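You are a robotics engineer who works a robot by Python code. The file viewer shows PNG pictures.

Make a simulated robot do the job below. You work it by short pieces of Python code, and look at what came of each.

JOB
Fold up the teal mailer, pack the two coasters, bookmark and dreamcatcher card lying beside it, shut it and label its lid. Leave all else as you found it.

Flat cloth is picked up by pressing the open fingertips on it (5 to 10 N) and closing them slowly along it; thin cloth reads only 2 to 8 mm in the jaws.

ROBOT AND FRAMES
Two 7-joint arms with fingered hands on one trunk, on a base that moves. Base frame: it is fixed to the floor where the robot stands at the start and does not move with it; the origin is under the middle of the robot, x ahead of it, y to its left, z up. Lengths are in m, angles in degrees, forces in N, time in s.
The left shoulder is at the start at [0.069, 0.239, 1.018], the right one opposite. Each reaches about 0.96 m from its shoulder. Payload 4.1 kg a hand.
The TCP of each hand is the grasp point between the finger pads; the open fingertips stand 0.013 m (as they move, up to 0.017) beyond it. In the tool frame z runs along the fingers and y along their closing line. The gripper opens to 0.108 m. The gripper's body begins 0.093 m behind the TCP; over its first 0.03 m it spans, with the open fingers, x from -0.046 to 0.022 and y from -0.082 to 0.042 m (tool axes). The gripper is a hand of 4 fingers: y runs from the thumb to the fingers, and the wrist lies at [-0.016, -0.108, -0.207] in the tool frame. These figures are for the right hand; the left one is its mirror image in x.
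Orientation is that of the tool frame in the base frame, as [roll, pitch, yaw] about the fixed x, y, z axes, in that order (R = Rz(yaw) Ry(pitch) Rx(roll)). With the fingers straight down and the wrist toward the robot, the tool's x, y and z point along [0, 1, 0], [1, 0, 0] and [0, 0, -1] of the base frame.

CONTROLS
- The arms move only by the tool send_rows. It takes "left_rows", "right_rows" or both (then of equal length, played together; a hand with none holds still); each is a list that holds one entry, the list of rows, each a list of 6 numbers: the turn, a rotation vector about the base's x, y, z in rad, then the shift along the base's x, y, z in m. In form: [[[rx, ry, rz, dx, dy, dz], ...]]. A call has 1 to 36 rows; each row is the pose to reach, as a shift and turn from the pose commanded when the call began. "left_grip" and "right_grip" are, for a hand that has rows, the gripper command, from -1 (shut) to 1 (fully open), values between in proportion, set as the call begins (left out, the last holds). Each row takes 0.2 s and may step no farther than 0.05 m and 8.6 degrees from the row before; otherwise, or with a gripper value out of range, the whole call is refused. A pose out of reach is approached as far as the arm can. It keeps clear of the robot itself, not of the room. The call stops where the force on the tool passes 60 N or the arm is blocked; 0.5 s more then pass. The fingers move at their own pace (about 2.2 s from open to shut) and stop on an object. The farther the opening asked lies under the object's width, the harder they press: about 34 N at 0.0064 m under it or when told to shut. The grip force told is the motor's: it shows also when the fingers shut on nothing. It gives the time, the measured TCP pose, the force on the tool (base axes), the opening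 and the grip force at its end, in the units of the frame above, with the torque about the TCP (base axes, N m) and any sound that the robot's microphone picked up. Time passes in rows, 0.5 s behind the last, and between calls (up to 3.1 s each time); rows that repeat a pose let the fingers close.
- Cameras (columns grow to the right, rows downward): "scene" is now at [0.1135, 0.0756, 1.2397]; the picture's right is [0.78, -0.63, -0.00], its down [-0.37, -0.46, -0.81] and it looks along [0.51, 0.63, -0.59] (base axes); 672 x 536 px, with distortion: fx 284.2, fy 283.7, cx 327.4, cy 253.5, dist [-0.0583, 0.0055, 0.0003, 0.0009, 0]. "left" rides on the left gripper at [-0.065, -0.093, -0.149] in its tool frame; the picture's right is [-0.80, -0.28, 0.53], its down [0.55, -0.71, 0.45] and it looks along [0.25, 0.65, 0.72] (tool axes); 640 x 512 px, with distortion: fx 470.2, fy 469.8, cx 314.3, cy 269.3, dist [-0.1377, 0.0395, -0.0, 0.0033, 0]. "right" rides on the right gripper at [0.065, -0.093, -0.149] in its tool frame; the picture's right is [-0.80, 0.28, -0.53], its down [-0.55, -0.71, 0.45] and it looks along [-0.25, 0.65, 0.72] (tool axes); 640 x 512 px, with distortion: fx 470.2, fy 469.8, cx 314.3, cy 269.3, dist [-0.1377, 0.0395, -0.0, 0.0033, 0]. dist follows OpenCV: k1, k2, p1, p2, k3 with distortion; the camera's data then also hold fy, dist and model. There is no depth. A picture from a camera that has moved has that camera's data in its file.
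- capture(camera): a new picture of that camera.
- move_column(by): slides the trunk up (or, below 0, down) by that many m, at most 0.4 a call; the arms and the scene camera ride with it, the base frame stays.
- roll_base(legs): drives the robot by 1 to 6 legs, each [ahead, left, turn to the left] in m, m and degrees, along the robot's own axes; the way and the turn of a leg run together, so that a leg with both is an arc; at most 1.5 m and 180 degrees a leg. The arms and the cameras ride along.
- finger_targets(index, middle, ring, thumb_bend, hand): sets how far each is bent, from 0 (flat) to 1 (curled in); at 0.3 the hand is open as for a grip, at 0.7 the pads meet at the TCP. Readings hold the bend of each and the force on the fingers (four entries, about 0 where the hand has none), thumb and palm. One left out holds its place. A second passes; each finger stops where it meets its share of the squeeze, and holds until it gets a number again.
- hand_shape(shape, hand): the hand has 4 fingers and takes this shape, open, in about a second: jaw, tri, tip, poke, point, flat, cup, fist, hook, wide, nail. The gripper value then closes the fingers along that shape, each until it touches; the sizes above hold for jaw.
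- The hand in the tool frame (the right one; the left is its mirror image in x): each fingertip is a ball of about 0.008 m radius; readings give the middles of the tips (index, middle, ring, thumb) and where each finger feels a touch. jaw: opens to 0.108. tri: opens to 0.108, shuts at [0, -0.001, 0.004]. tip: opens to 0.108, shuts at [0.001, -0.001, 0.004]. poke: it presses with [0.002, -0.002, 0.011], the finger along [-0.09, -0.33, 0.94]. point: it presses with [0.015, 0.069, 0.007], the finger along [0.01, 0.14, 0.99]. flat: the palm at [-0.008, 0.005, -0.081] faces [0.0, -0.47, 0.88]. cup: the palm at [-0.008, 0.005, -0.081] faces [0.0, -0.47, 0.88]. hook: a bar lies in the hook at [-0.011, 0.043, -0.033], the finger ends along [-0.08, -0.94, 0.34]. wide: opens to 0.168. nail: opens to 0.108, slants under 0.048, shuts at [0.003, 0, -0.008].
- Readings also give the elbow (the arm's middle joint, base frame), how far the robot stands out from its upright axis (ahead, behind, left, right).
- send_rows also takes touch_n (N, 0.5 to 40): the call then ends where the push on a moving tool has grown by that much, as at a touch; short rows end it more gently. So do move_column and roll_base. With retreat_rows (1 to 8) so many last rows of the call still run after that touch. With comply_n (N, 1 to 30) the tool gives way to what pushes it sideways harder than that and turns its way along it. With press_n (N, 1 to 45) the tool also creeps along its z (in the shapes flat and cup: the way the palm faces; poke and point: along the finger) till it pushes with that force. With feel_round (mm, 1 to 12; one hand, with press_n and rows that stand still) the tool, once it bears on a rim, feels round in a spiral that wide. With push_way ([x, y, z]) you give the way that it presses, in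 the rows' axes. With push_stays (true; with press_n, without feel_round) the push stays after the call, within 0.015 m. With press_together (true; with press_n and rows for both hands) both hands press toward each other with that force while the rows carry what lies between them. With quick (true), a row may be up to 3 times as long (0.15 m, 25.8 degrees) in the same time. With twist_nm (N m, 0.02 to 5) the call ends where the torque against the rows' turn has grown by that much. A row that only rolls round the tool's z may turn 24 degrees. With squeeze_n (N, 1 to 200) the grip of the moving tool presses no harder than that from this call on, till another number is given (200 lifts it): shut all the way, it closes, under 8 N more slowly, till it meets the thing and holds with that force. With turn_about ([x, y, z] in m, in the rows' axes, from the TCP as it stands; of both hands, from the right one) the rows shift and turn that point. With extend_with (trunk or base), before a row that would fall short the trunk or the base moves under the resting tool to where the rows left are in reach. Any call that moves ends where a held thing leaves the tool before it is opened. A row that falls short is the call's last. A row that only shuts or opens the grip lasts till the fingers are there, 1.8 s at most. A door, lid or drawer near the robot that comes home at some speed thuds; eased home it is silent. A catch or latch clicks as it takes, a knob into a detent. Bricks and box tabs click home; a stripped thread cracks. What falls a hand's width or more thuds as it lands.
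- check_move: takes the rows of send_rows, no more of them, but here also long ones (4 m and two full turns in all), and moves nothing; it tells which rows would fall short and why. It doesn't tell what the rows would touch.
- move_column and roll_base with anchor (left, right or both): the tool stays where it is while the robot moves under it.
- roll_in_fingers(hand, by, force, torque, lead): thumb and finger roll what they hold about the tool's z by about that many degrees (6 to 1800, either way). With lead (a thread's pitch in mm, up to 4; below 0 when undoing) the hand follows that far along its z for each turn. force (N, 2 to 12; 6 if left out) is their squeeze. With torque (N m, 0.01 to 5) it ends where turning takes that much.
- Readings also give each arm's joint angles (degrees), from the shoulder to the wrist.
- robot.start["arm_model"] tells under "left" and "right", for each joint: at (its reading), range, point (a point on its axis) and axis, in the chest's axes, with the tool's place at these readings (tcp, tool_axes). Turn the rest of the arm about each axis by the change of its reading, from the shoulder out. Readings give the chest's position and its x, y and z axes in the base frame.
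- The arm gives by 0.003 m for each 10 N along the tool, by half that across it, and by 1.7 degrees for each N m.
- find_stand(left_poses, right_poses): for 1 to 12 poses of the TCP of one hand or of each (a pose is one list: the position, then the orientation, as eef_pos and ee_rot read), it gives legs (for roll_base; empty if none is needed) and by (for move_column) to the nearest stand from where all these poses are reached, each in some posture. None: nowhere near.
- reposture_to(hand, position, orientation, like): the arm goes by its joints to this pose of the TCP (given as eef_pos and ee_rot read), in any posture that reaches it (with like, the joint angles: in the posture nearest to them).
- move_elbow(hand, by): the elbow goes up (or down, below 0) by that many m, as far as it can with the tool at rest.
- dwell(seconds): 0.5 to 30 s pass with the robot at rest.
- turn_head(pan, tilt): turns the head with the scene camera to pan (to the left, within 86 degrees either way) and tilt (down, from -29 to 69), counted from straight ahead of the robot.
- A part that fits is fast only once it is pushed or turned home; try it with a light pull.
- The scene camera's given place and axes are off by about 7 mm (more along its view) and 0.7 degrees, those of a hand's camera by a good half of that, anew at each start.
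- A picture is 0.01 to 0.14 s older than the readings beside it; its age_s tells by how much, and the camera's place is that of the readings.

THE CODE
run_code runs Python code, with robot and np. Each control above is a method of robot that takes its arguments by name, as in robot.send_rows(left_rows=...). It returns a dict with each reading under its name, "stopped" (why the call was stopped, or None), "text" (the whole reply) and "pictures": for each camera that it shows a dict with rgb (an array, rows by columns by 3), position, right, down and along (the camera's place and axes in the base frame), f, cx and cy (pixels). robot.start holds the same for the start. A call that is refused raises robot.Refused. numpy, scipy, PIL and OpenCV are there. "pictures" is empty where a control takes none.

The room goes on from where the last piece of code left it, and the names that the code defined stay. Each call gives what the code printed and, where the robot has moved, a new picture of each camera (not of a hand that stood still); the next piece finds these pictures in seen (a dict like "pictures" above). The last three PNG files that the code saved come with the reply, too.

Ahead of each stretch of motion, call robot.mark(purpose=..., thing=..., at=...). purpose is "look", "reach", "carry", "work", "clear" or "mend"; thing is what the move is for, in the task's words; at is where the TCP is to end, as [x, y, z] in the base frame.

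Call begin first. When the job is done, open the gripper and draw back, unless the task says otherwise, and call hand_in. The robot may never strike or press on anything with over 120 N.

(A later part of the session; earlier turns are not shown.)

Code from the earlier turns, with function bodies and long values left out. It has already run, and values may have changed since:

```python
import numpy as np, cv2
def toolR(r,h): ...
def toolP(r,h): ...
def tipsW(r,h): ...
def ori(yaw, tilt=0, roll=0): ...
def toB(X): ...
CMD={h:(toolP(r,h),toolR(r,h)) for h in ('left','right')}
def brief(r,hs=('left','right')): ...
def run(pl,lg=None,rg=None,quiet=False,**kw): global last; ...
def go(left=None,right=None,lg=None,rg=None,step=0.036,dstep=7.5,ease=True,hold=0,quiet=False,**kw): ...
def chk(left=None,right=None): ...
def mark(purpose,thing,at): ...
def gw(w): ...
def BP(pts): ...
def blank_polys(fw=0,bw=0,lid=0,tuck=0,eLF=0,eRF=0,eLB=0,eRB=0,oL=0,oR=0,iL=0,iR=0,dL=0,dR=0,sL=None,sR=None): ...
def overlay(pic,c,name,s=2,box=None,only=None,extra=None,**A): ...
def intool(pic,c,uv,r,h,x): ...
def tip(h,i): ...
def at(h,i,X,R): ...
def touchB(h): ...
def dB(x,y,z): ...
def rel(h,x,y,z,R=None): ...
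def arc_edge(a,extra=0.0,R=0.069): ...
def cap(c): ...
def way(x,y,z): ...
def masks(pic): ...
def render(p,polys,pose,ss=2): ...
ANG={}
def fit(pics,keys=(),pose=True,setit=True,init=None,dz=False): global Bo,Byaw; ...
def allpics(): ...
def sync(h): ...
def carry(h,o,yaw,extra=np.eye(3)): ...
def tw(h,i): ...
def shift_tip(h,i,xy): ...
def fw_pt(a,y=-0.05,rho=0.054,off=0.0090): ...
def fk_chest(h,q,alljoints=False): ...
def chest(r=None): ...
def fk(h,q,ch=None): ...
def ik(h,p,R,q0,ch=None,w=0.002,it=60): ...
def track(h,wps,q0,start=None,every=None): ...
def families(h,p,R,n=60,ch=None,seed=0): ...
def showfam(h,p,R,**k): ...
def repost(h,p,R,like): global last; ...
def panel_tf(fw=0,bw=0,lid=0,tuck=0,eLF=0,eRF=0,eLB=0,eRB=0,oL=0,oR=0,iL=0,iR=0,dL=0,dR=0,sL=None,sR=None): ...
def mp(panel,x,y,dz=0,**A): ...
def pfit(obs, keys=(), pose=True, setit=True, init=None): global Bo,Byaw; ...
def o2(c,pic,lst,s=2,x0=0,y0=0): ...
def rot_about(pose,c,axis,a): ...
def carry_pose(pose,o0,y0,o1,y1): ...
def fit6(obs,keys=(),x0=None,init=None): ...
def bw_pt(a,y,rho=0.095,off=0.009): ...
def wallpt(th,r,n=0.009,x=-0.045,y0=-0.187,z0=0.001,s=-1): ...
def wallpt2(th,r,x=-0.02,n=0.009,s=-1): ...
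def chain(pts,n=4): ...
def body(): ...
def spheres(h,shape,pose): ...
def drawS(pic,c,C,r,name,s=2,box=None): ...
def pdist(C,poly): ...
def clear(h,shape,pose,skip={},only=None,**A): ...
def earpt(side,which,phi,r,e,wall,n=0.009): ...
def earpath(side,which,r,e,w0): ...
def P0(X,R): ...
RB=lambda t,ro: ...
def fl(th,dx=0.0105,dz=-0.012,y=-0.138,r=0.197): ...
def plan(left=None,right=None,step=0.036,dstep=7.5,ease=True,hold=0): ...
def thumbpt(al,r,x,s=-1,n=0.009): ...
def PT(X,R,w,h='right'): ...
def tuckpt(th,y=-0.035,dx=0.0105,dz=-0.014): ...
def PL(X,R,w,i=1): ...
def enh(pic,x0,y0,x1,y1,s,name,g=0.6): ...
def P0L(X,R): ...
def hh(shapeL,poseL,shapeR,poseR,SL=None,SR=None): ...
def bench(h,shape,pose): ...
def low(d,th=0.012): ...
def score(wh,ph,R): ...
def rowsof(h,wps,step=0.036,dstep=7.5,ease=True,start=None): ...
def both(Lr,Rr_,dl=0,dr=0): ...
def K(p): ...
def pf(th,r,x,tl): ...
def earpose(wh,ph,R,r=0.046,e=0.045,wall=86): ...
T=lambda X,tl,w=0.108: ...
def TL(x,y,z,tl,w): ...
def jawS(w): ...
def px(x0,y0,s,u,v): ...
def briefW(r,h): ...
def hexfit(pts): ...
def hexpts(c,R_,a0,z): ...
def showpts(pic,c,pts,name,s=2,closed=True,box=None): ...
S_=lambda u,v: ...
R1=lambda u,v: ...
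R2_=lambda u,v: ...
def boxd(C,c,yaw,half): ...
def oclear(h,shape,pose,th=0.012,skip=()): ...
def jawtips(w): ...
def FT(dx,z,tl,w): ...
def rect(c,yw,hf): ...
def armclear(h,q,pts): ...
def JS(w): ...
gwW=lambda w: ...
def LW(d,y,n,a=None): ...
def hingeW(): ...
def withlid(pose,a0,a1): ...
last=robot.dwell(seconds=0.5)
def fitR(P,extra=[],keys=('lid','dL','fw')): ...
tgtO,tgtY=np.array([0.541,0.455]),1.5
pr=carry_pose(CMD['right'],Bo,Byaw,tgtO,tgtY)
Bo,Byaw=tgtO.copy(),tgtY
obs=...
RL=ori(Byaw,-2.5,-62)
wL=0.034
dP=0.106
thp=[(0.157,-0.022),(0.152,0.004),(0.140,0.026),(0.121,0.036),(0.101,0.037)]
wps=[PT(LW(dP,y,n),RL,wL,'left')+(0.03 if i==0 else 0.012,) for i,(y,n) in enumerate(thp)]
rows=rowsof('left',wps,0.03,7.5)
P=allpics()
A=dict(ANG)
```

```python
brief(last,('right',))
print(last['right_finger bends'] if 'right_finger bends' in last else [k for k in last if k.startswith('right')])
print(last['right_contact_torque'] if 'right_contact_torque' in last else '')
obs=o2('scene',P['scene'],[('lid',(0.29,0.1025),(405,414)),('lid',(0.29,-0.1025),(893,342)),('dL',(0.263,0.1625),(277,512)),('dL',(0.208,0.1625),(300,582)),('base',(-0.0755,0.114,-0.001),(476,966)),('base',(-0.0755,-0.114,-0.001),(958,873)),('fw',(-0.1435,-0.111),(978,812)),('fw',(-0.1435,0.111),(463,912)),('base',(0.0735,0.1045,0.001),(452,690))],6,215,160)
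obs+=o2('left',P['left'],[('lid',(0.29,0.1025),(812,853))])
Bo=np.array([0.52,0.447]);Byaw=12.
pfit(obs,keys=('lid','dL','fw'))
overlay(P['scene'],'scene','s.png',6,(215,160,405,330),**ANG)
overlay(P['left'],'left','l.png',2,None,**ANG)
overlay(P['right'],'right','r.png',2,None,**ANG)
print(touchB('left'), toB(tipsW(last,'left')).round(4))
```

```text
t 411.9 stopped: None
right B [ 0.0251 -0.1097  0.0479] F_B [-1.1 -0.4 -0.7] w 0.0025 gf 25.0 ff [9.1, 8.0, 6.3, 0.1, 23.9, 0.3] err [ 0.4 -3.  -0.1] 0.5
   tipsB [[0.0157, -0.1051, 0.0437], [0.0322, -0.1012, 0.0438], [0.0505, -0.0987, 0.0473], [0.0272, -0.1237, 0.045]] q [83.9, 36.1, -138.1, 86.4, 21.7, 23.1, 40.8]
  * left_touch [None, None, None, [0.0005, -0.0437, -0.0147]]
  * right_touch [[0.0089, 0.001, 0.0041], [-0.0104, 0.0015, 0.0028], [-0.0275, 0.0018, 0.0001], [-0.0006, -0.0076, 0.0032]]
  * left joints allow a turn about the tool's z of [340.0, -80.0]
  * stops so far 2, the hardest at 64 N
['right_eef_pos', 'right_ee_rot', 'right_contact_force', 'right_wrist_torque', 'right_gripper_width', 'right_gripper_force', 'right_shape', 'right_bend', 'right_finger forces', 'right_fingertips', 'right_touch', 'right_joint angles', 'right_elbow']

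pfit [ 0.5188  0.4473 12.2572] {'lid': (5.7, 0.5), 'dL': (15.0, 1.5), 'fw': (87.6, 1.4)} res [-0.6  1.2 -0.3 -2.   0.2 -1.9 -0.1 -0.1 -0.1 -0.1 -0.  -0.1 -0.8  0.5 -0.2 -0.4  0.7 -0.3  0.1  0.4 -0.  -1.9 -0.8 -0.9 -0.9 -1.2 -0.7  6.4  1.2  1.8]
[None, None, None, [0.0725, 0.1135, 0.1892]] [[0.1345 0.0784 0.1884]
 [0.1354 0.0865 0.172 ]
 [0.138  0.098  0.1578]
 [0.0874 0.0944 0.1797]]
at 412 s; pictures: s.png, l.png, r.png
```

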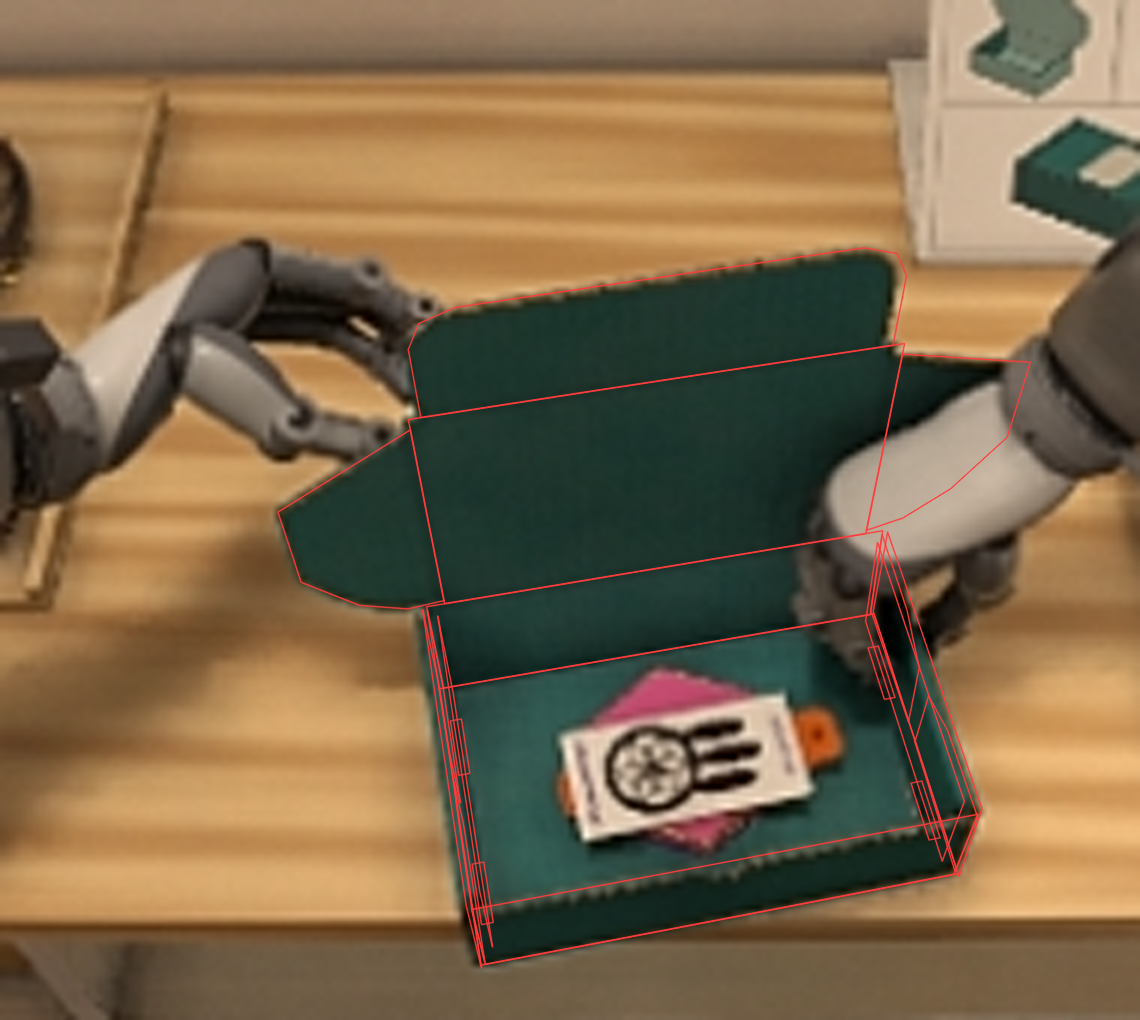

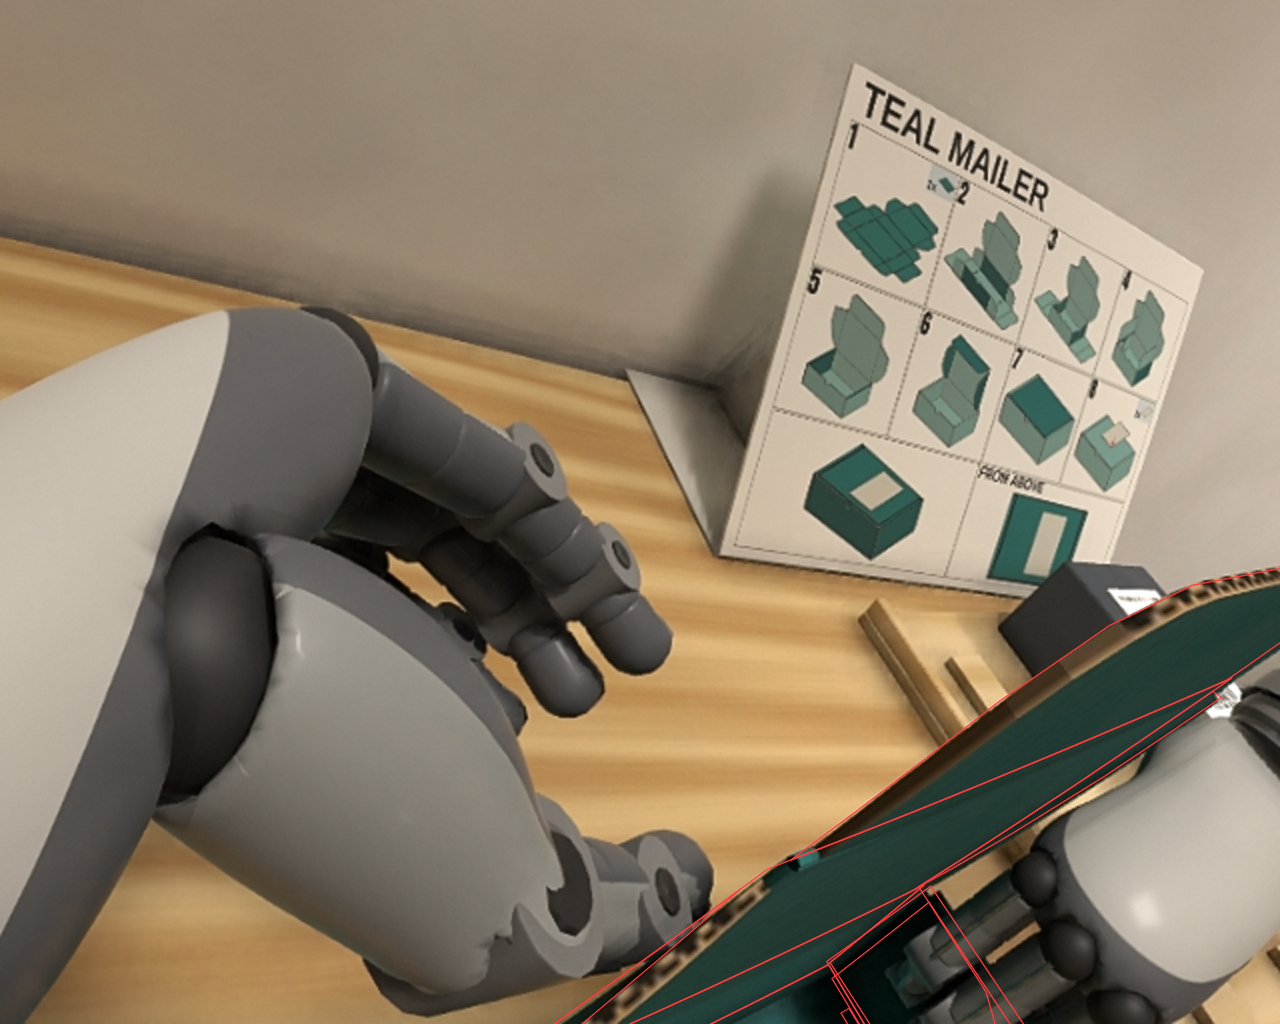

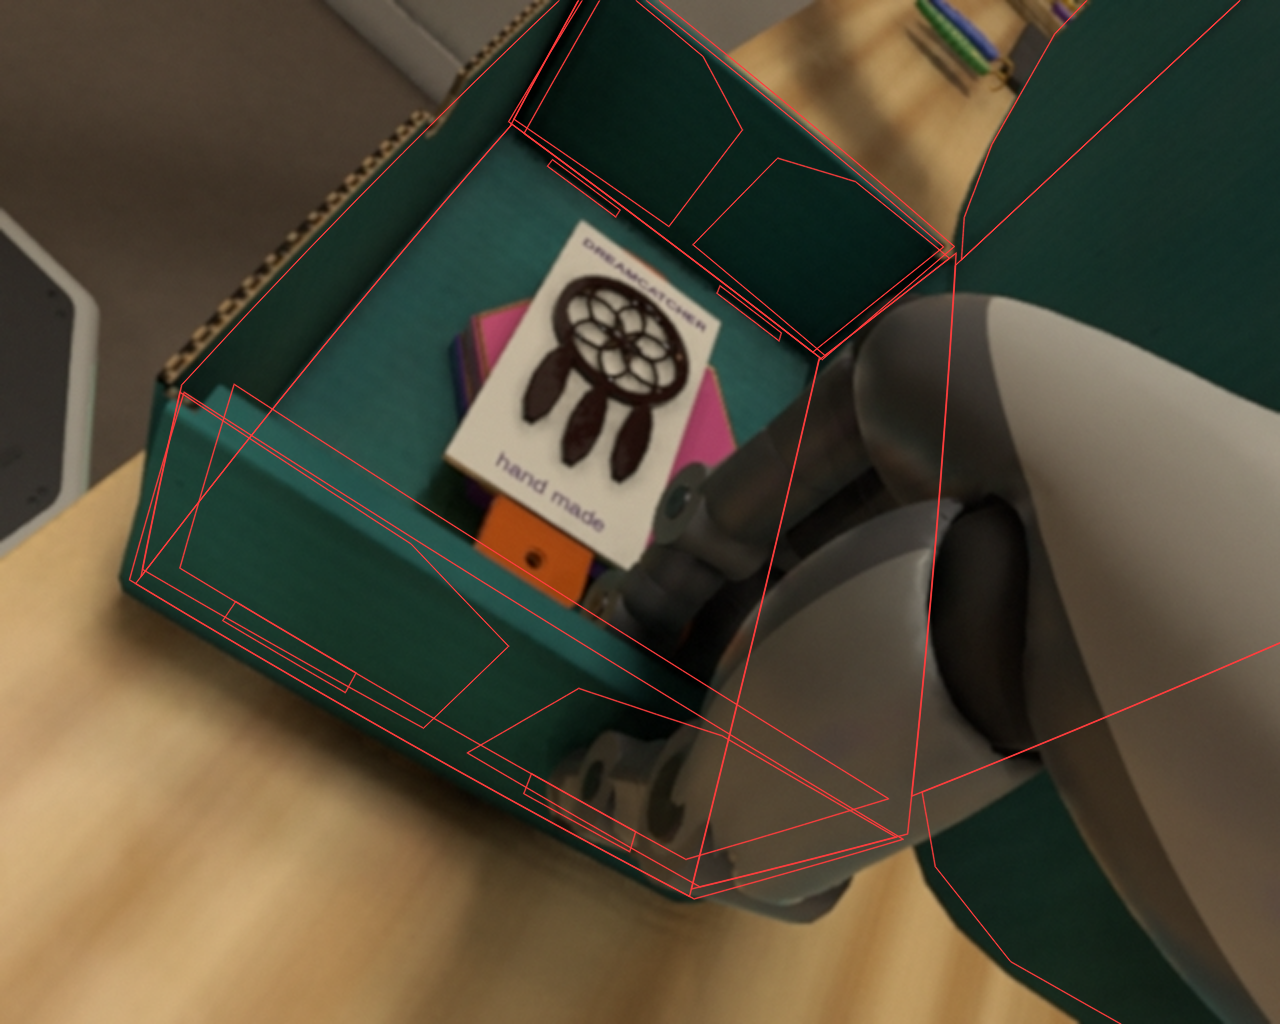

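```python
ANG['fw']=85.3
aL=4
def Lth(y,n,dy=0,d=dP,a=None,w=None): return PT(LW(d,y,n,aL if a is None else a),ori(Byaw+dy,0,-62),w or wL,'left')
wps=[Lth(0.125,-0.018,5,0.104)+(0.015,),Lth(0.161,-0.004,15,0.098)+(0.015,)]
rest=[Lth(0.160,0.004,15,0.098),Lth(0.154,0.018,13,0.10),Lth(0.143,0.031,8,0.103),Lth(0.125,0.039,3),Lth(0.105,0.038,0),Lth(0.076,0.037,0)]
for p,R in rowsof('left',wps): print(toB(p).round(3),low(clear('left',JS(wL),(p,R),only=('lid','tuck','dL')),0.012))
track('left',wps+rest,last['left_joint angles'],start=CMD['left'])
chk(left=wps+rest)
mark('mend','teal mailer (left dust flap)',wps[-1][0])
r=go(left=wps)
print(touchB('left'))
P=allpics()
overlay(P['scene'],'scene','s.png',6,(215,160,405,330),**ANG)
overlay(P['right'],'right','r.png',2,None,**ANG)
overlay(P['left'],'left','l.png',2,None,**ANG)
```

```text
[0.112 0.098 0.181] {'lid': (0.0053, 37), 'dL': (0.0046, 39)}
[0.114 0.112 0.181] {'lid': (0.0111, 36), 'dL': (0.0072, 39)}
[0.116 0.125 0.179] {'dL': (0.0092, 41)}
[0.117 0.138 0.178] {'dL': (0.0103, 41)}
[0.113 0.151 0.176] {'dL': (0.0091, 41)}
[0.106 0.163 0.174] {'dL': (0.0078, 39)}
[0.102 0.17  0.172] {'dL': (0.0079, 38)}
[0.117 0.129 0.179] [ 20.  56. -57. 106. -30. -18. 157.] err 0.0000 elbow [0.21 0.98 1.13] wrist [0.45 0.75 1.06]
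[0.102 0.17  0.172] [ 11.  56. -53. 111. -34. -28. 159.] err 0.0000 elbow [0.17 0.99 1.12] wrist [0.4  0.75 1.06]
[0.094 0.169 0.172] [ 11.  56. -53. 112. -35. -29. 159.] err 0.0001 elbow [0.16 0.99 1.12] wrist [0.39 0.75 1.06]
[0.08  0.162 0.174] [ 10.  57. -53. 113. -35. -28. 159.] err 0.0000 elbow [0.16 0.99 1.12] wrist [0.38 0.75 1.06]
[0.068 0.149 0.177] [ 11.  57. -55. 113. -35. -24. 158.] err 0.0000 elbow [0.17 0.99 1.13] wrist [0.39 0.75 1.06]
[0.06  0.129 0.179] [ 15.  58. -57. 113. -34. -21. 157.] err 0.0000 elbow [0.18 0.99 1.13] wrist [0.4  0.74 1.06]
[0.061 0.107 0.179] [ 18.  56. -60. 112. -32. -19. 155.] err 0.0000 elbow [0.2  0.98 1.13] wrist [0.41 0.73 1.06]
[0.062 0.078 0.179] [ 22.  54. -64. 111. -31. -23. 155.] err 0.0000 elbow [0.23 0.97 1.12] wrist [0.42 0.7  1.06]
every row is in reach
left fingertips at the last pose, as now bent (base frame): [[0.339, 0.719, 0.986], [0.335, 0.726, 0.97], [0.329, 0.737, 0.956], [0.296, 0.696, 0.977]]
t 413.8 stopped: None
left B [0.1032 0.17   0.172 ] F_B [ 0.4  0.6 -0.1] w 0.0353 gf 0.0 ff [0.0, 0.0, 0.1, 0.0, 0.4, 0.1] err [ 1.1  0.6 -0.5] 0.2
   tipsB [[0.1287, 0.1695, 0.1787], [0.126, 0.1771, 0.1623], [0.1231, 0.1886, 0.1481], [0.0798, 0.1614, 0.1692]] q [7.4, 52.2, -46.7, 112.4, -27.1, -27.4, 147.7]
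  * left_touch [None, None, None, [-0.0004, -0.0353, 0.0016]]
  * right_touch [[0.0097, 0.0009, 0.004], [-0.0086, 0.0005, 0.0036], [-0.0269, 0.0001, -0.0001], [0.0005, -0.0083, 0.0029]]
  * left joints allow a turn about the tool's z of [360.0, -110.0]
  * stops so far 2, the hardest at 64 N
[None, None, None, [0.0695, 0.1592, 0.1716]]
at 414 s; pictures: scene, left, s.png, r.png, l.png
```

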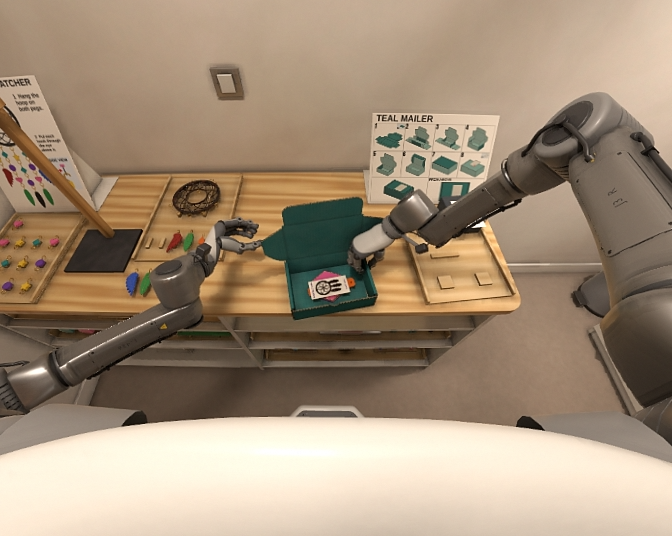

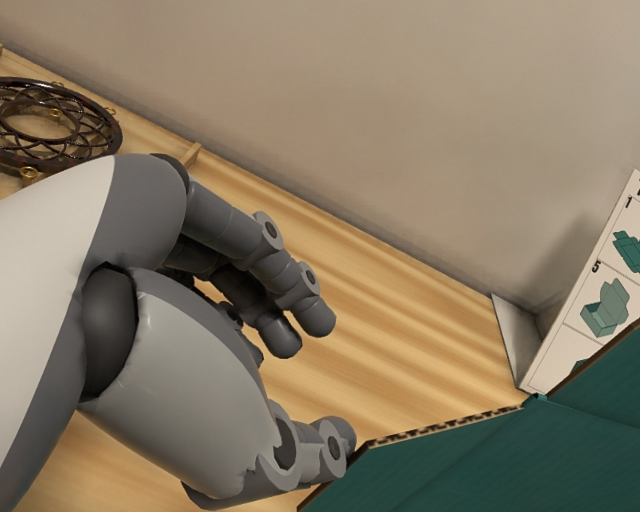

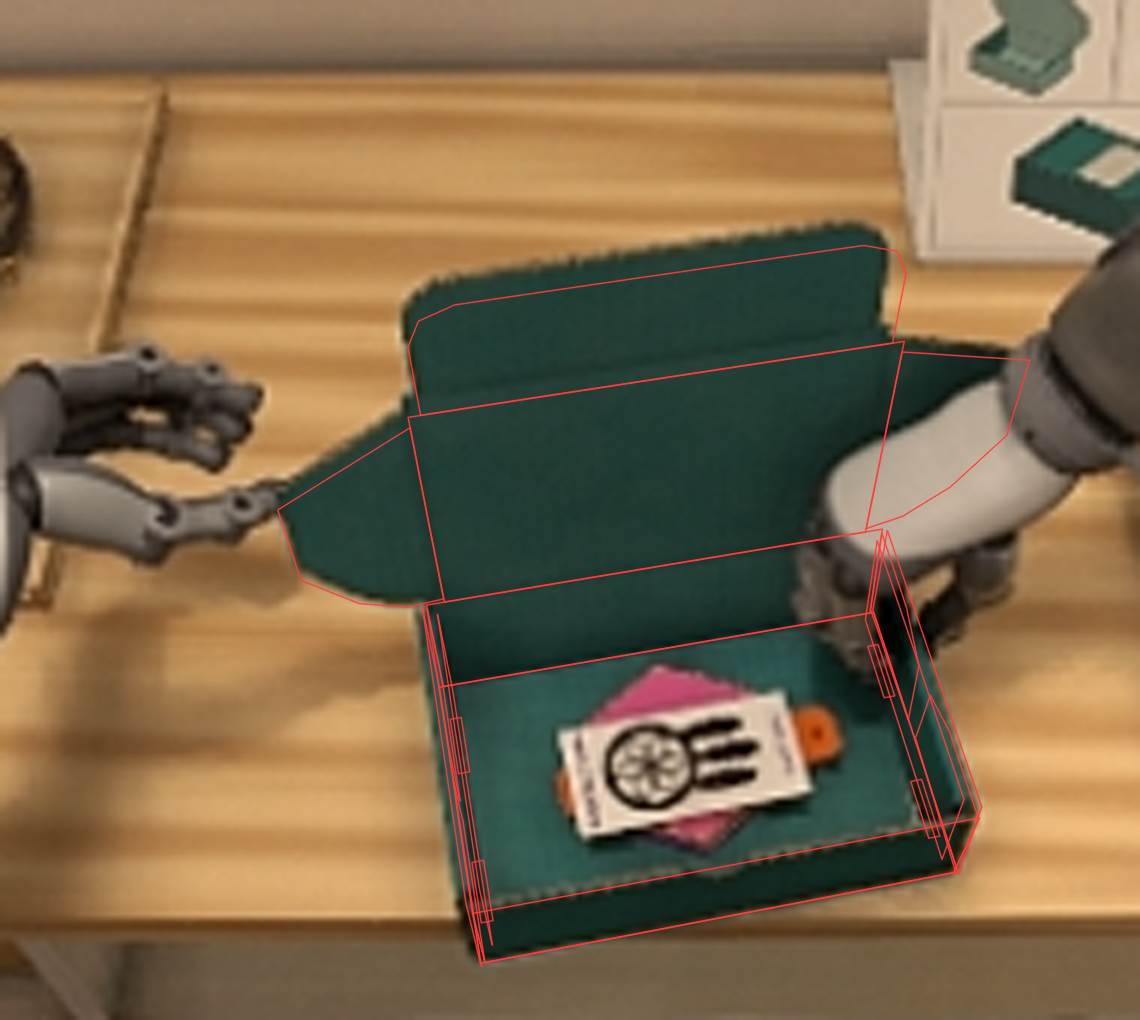

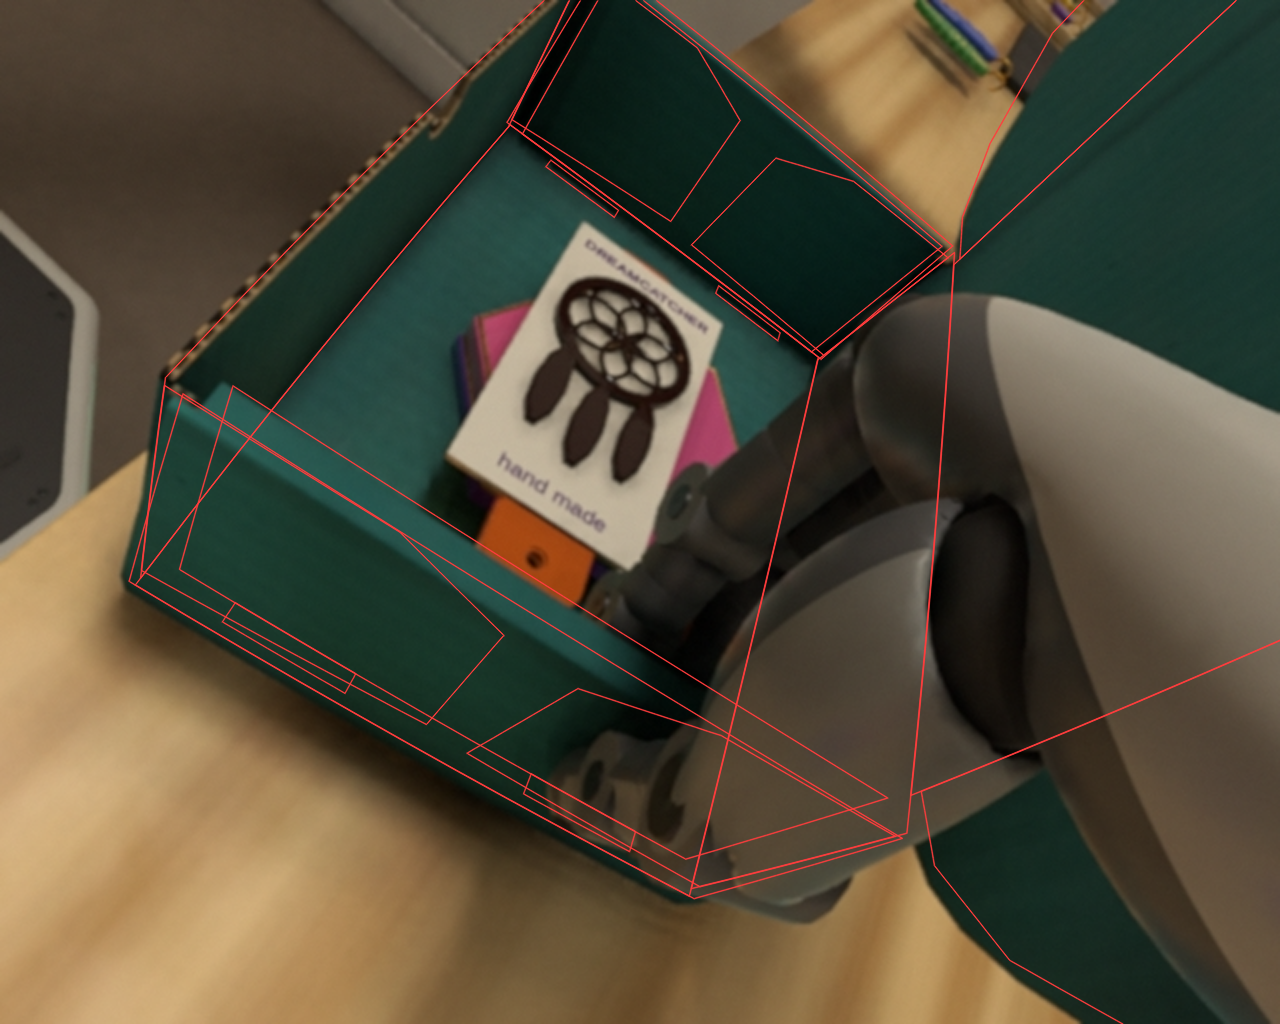

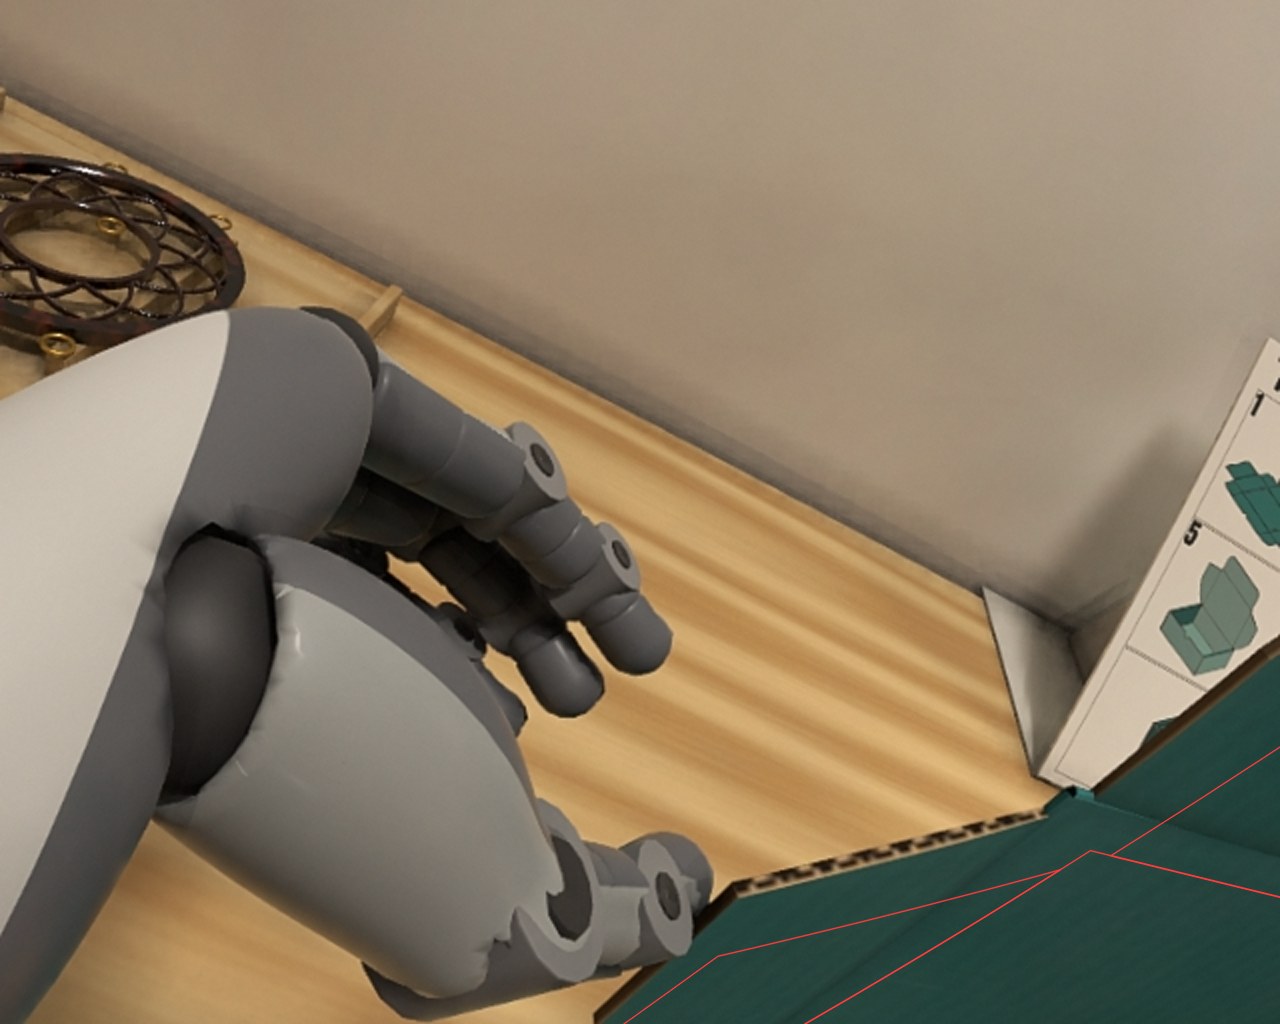

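```python
wps=[Lth(0.156,0.004,15,0.098),Lth(0.151,0.017,13,0.10),Lth(0.141,0.030,9,0.102),Lth(0.126,0.038,5,0.104)]
mark('work','teal mailer (left dust flap)',wps[-1][0])
r=go(left=wps,step=0.009,ease=False)
print(touchB('left')); brief(last,('right',))
P=allpics()
A=dict(ANG);A.update(dL=72,lid=4)
overlay(P['scene'],'scene','s.png',6,(215,160,405,330),**A)
overlay(P['left'],'left','l.png',2,None,**A)
```

```text
t 415.7 stopped: None
left B [0.0628 0.1308 0.1766] F_B [ 2.8  2.5 -0.3] w 0.0353 gf 0.0 ff [0.1, 0.1, 0.1, 0.0, 3.0, 0.1] err [ 1.8  0.7 -0.8] 0.5
   tipsB [[0.0879, 0.1259, 0.1834], [0.0866, 0.1338, 0.1669], [0.0857, 0.1456, 0.1527], [0.0383, 0.1264, 0.1737]] q [9.4, 53.2, -51.1, 114.9, -25.4, -22.6, 143.8]
  * left_touch [None, None, None, [-0.002, -0.0335, 0.0054]]
  * right_touch [[0.0077, -0.0009, 0.0031], [-0.0112, 0.0014, 0.0042], [-0.0279, 0.0035, -0.0006], [0.0014, -0.0091, 0.004]]
  * left joints allow a turn about the tool's z of [360.0, -110.0]
  * stops so far 2, the hardest at 64 N
[None, None, None, [0.03, 0.122, 0.1758]]
t 415.7 stopped: None
right B [ 0.0259 -0.1068  0.0469] F_B [-1.5 -1.4 -0.4] w 0.0028 gf 24.5 ff [5.9, 8.9, 7.0, 0.1, 23.6, 0.9] err [-0.2 -0.9 -1.1] 0.6
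   tipsB [[0.0172, -0.1017, 0.0447], [0.0345, -0.0997, 0.0428], [0.0535, -0.0975, 0.0471], [0.0255, -0.1221, 0.0436]] q [84.0, 36.0, -138.2, 86.3, 21.6, 23.5, 40.8]
  * left_touch [None, None, None, [-0.002, -0.0335, 0.0054]]
  * right_touch [[0.0077, -0.0009, 0.0031], [-0.0112, 0.0014, 0.0042], [-0.0279, 0.0035, -0.0006], [0.0014, -0.0091, 0.004]]
  * left joints allow a turn about the tool's z of [360.0, -110.0]
  * stops so far 2, the hardest at 64 N
at 416 s; pictures: scene, left, s.png, l.png
```

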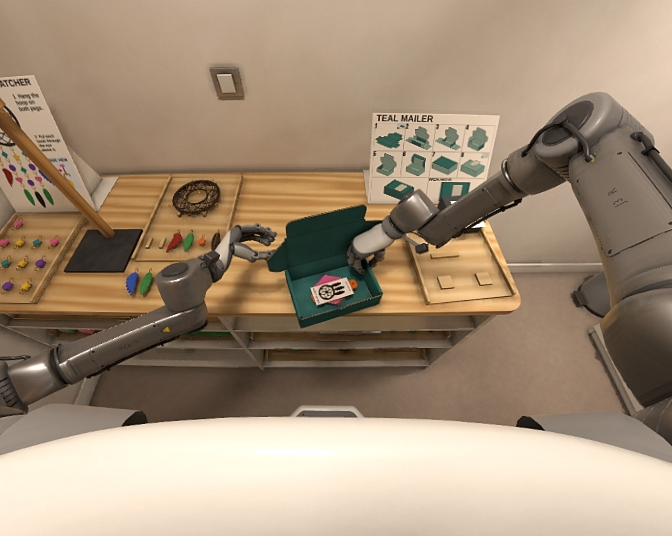

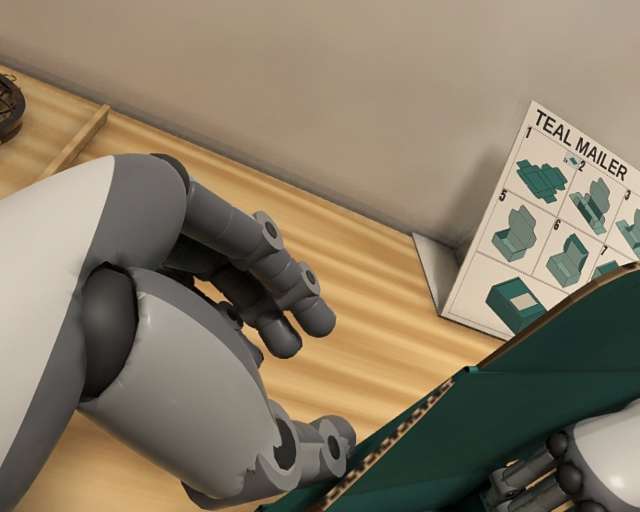

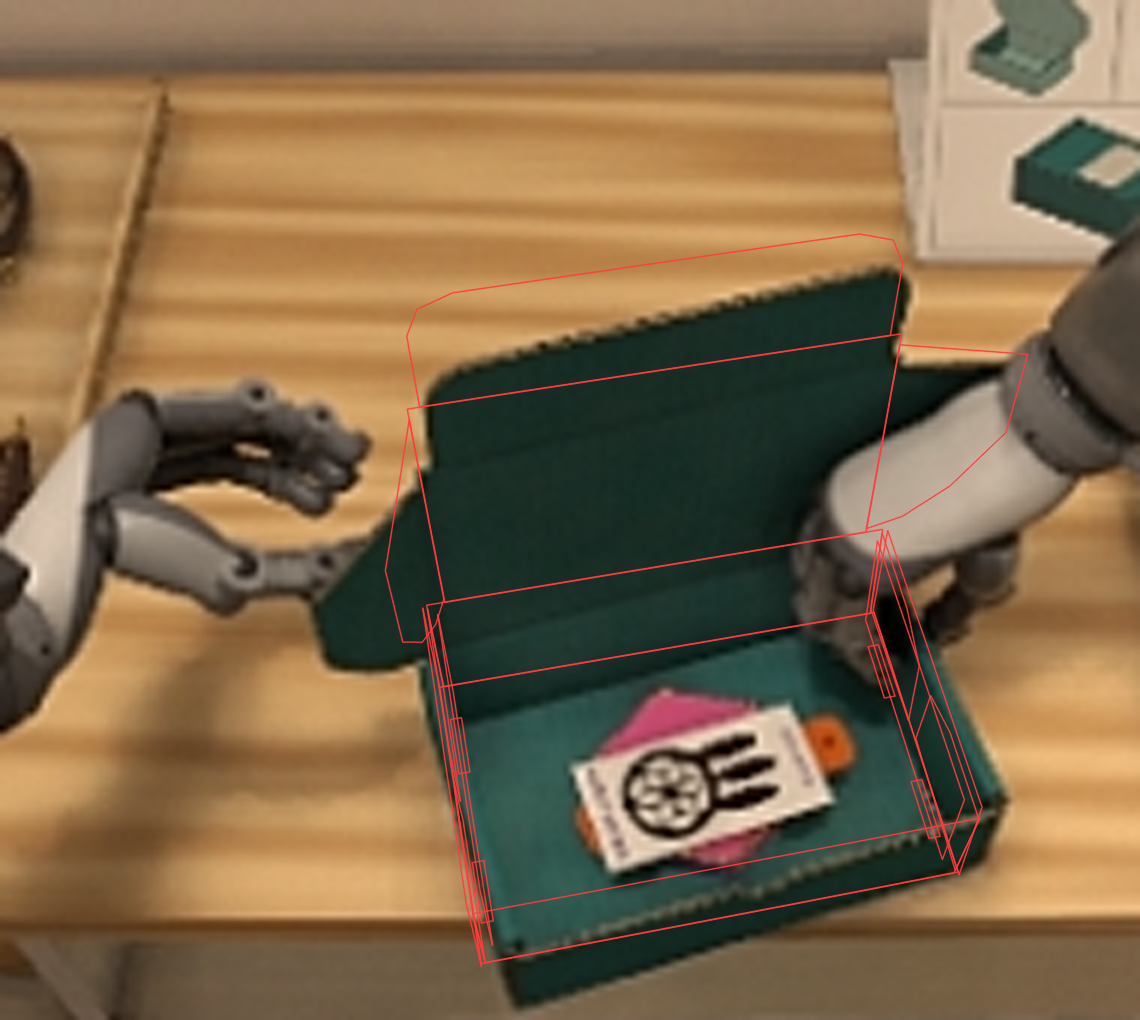

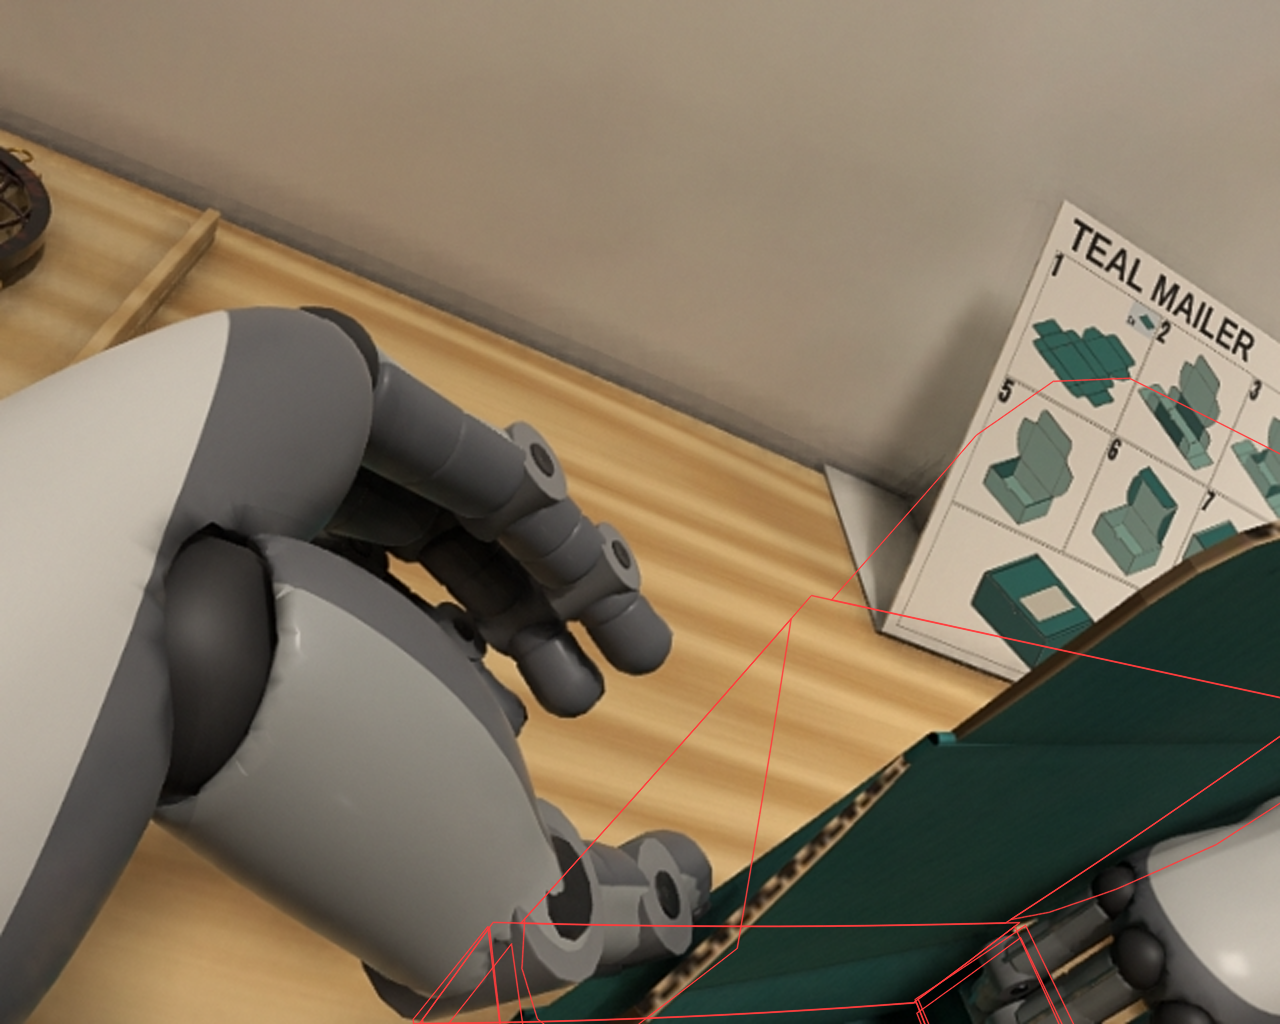

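```python
obs=o2('scene',P['scene'],[('lid',(0.29,0.1025),(421,474)),('lid',(0.29,-0.1025),(905,356)),('dL',(0.263,0.1625),(310,602)),('dL',(0.208,0.1625),(327,664)),('base',(-0.0755,0.114,-0.001),(519,1009)),('base',(-0.0755,-0.114,-0.001),(988,858)),('fw',(-0.1435,-0.111),(1006,798)),('fw',(-0.1435,0.111),(508,958)),('base',(0.0735,0.1045,0.001),(458,728))],6,215,160)
obs+=o2('left',P['left'],[('lid',(0.29,0.1025),(935,738)),('dL',(0.263,0.1625),(648,1010))])
Bo=np.array([0.507,0.44]);Byaw=18.
pfit(obs,keys=('lid','dL'),init=dict(lid=10,dL=30))
overlay(P['scene'],'scene','s.png',6,(215,160,405,345),**ANG)
overlay(P['right'],'right','r.png',2,None,**ANG)
def lidc(Xw):
    T=panel_tf(**ANG)['lid']; v=np.linalg.inv(T)@np.r_[toB(Xw),1]; return np.array([v[0]-0.1445,v[1],v[2]-0.0015]).round(4)
print('thumb (d,y,n)',lidc(tipsW(last,'left')[3]),'index',lidc(tipsW(last,'left')[0]), 'touch',touchB('left'))
print(last['right_wrist_torque'],last['left_wrist_torque'])
```

```text
pfit [ 0.5107  0.4362 18.3559] {'lid': (8.5, 0.4), 'dL': (31.6, 1.0)} res [-0.6 -0.4 -0.5 -1.5 -0.6 -1.3 -2.4  0.9 -1.3 -3.   0.7 -1.7 -1.4 -1.2 -0.6 -0.9  1.4 -0.7 -1.9  2.2 -1.5 -3.4 -1.3 -1.5 -1.8 -2.1 -1.3  6.3  2.6  4.2  6.6
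  3.   1.7]
thumb (d,y,n) [0.1033 0.1296 0.004 ] index [ 0.1077  0.1238 -0.046 ] touch [None, None, None, [0.054, 0.1261, 0.1758]]
[0.04, -0.1, 0.33] [-0.04, -0.01, -0.06]
at 416 s; pictures: s.png, r.png
```

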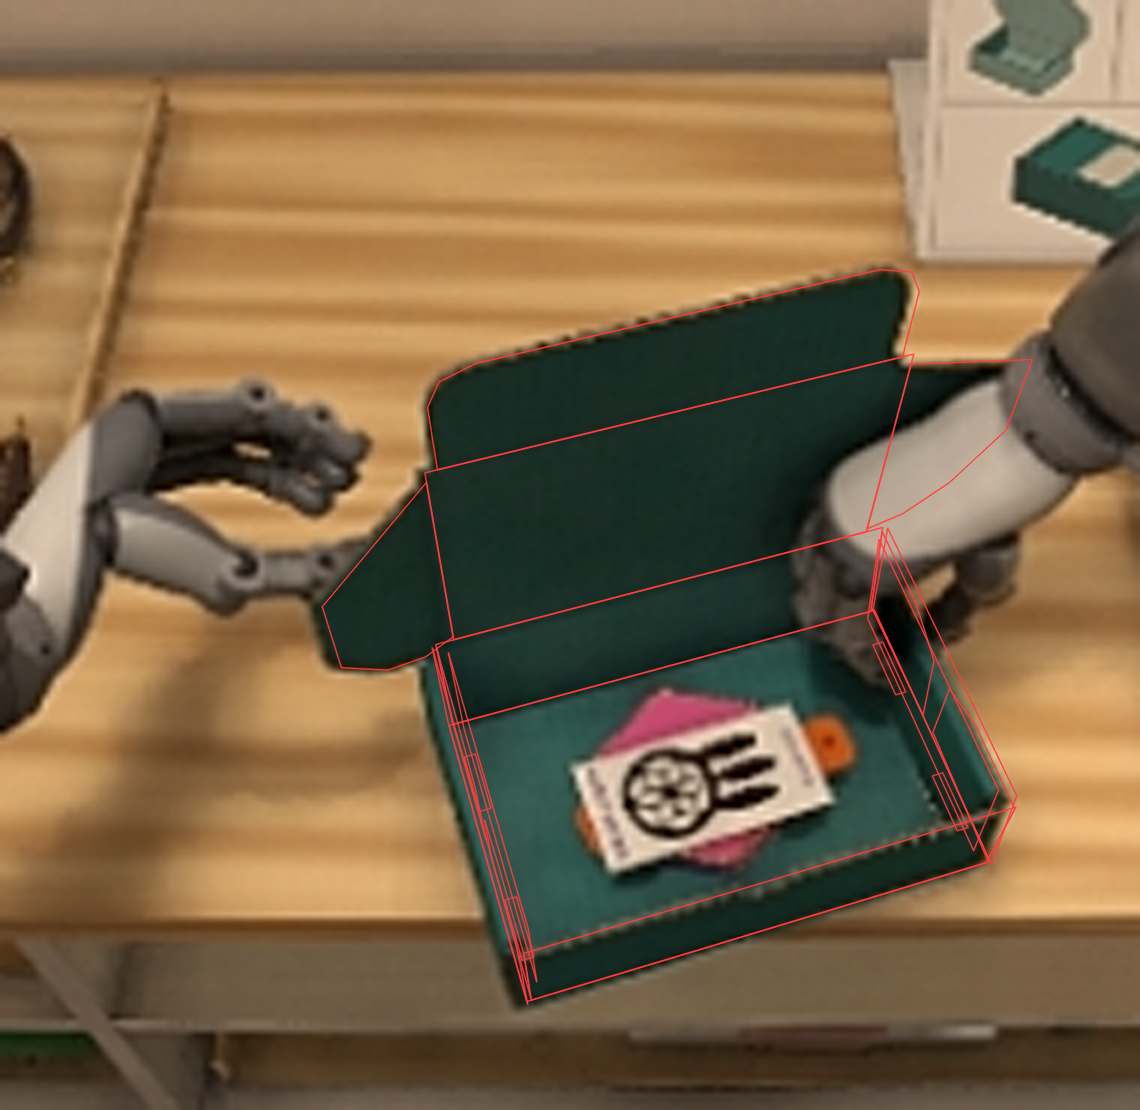

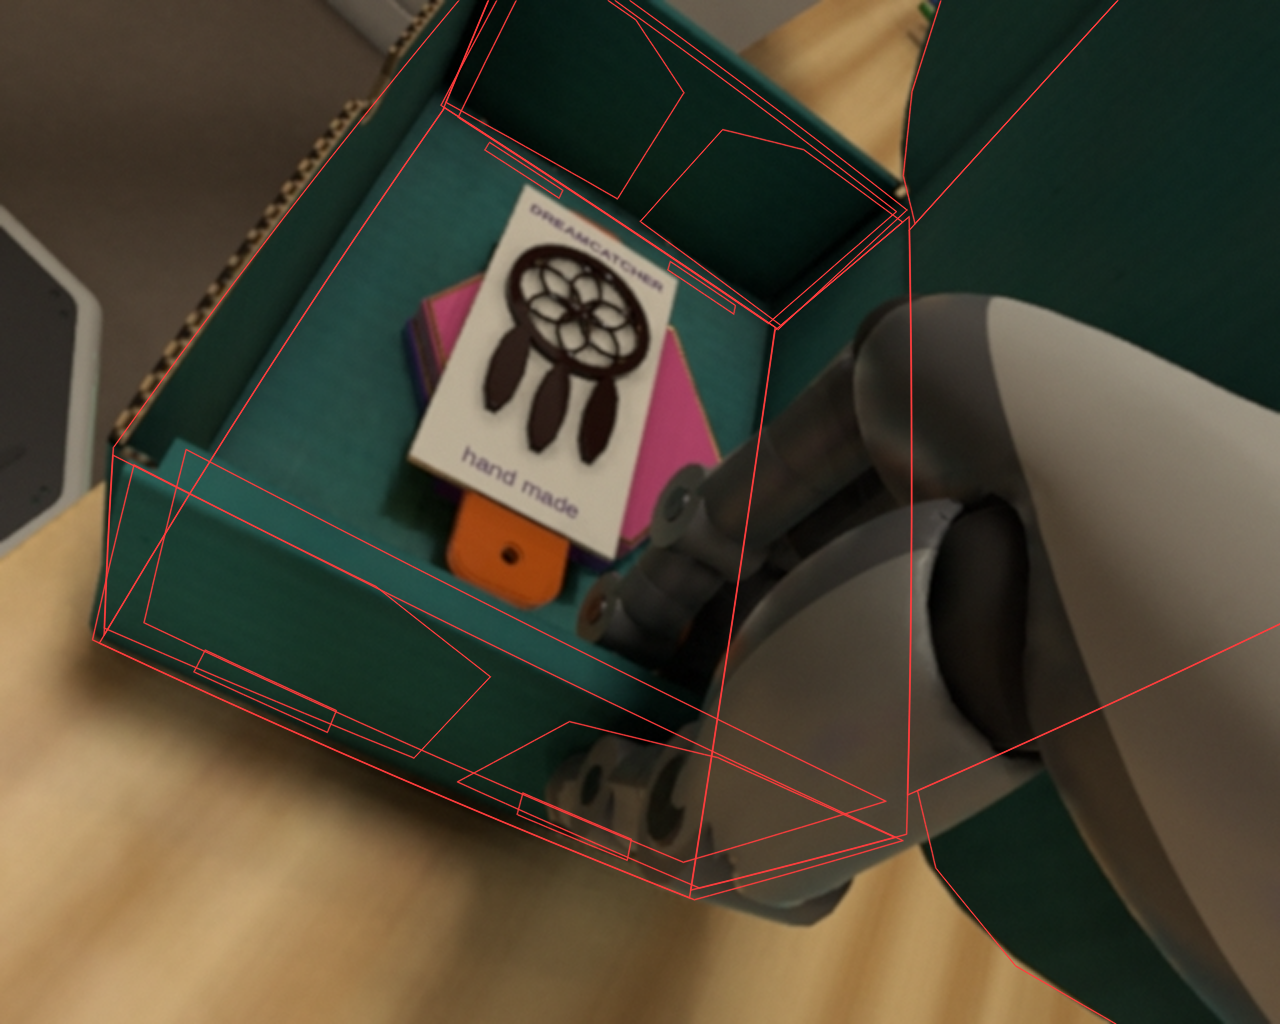

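```python
aL=ANG['lid']
e0=np.array([0,-0.002,0])
wps=[Lth(0.139,0.011,-1,0.104),Lth(0.144,0.018,-1,0.104),Lth(0.137,0.029,-1,0.104),Lth(0.123,0.035,-2,0.105),Lth(0.110,0.035,-2,0.105)]
mark('work','teal mailer (left dust flap)',wps[-1][0])
r=go(left=wps,step=0.009,ease=False)
print(touchB('left')); brief(last,('right',)); print(last['right_wrist_torque'])
P=allpics()
A=dict(ANG);A.update(dL=90)
overlay(P['scene'],'scene','s.png',6,(215,160,405,345),**A)
overlay(P['right'],'right','r.png',2,None,**A)
overlay(P['left'],'left','l.png',2,None,**A)
```

```text
t 417.6 stopped: None
left B [0.0585 0.1124 0.1764] F_B [3.8 4.6 0.5] w 0.0343 gf 0.0 ff [0.0, 0.1, 0.0, 0.0, 6.5, 0.0] err [1.9 1.5 1.2] 0.5
   tipsB [[0.0827, 0.1045, 0.1832], [0.0824, 0.1125, 0.1667], [0.0829, 0.1243, 0.1524], [0.0343, 0.1112, 0.1742]] q [9.1, 51.5, -53.8, 117.5, -27.2, -26.2, 142.9]
  * left_touch [None, None, None, [-0.0015, -0.0315, 0.0063]]
  * right_touch [[0.0056, -0.0028, 0.0031], [-0.01, 0.0014, 0.004], [-0.0291, 0.0081, 0.0012], [0.001, -0.0119, 0.0032]]
  * left joints allow a turn about the tool's z of [360.0, -110.0]
  * stops so far 2, the hardest at 64 N
[None, None, None, [0.0268, 0.1071, 0.1748]]
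t 417.6 stopped: None
right B [ 0.0247 -0.1041  0.0478] F_B [-3.8 -5.8  1.1] w 0.0025 gf 25.1 ff [1.9, 8.5, 14.9, 0.0, 27.1, 3.2] err [-0.1 -4.2 -0.2] 1.6
   tipsB [[0.0169, -0.1011, 0.0448], [0.034, -0.0979, 0.0438], [0.0538, -0.0942, 0.0482], [0.0222, -0.1216, 0.0438]] q [83.7, 36.5, -137.7, 86.4, 21.2, 23.5, 39.8]
  * left_touch [None, None, None, [-0.0015, -0.0315, 0.0063]]
  * right_touch [[0.0056, -0.0028, 0.0031], [-0.01, 0.0014, 0.004], [-0.0291, 0.0081, 0.0012], [0.001, -0.0119, 0.0032]]
  * left joints allow a turn about the tool's z of [360.0, -110.0]
  * stops so far 2, the hardest at 64 N
[0.46, -0.33, 0.78]
at 418 s; pictures: scene, left, s.png, r.png, l.png
```

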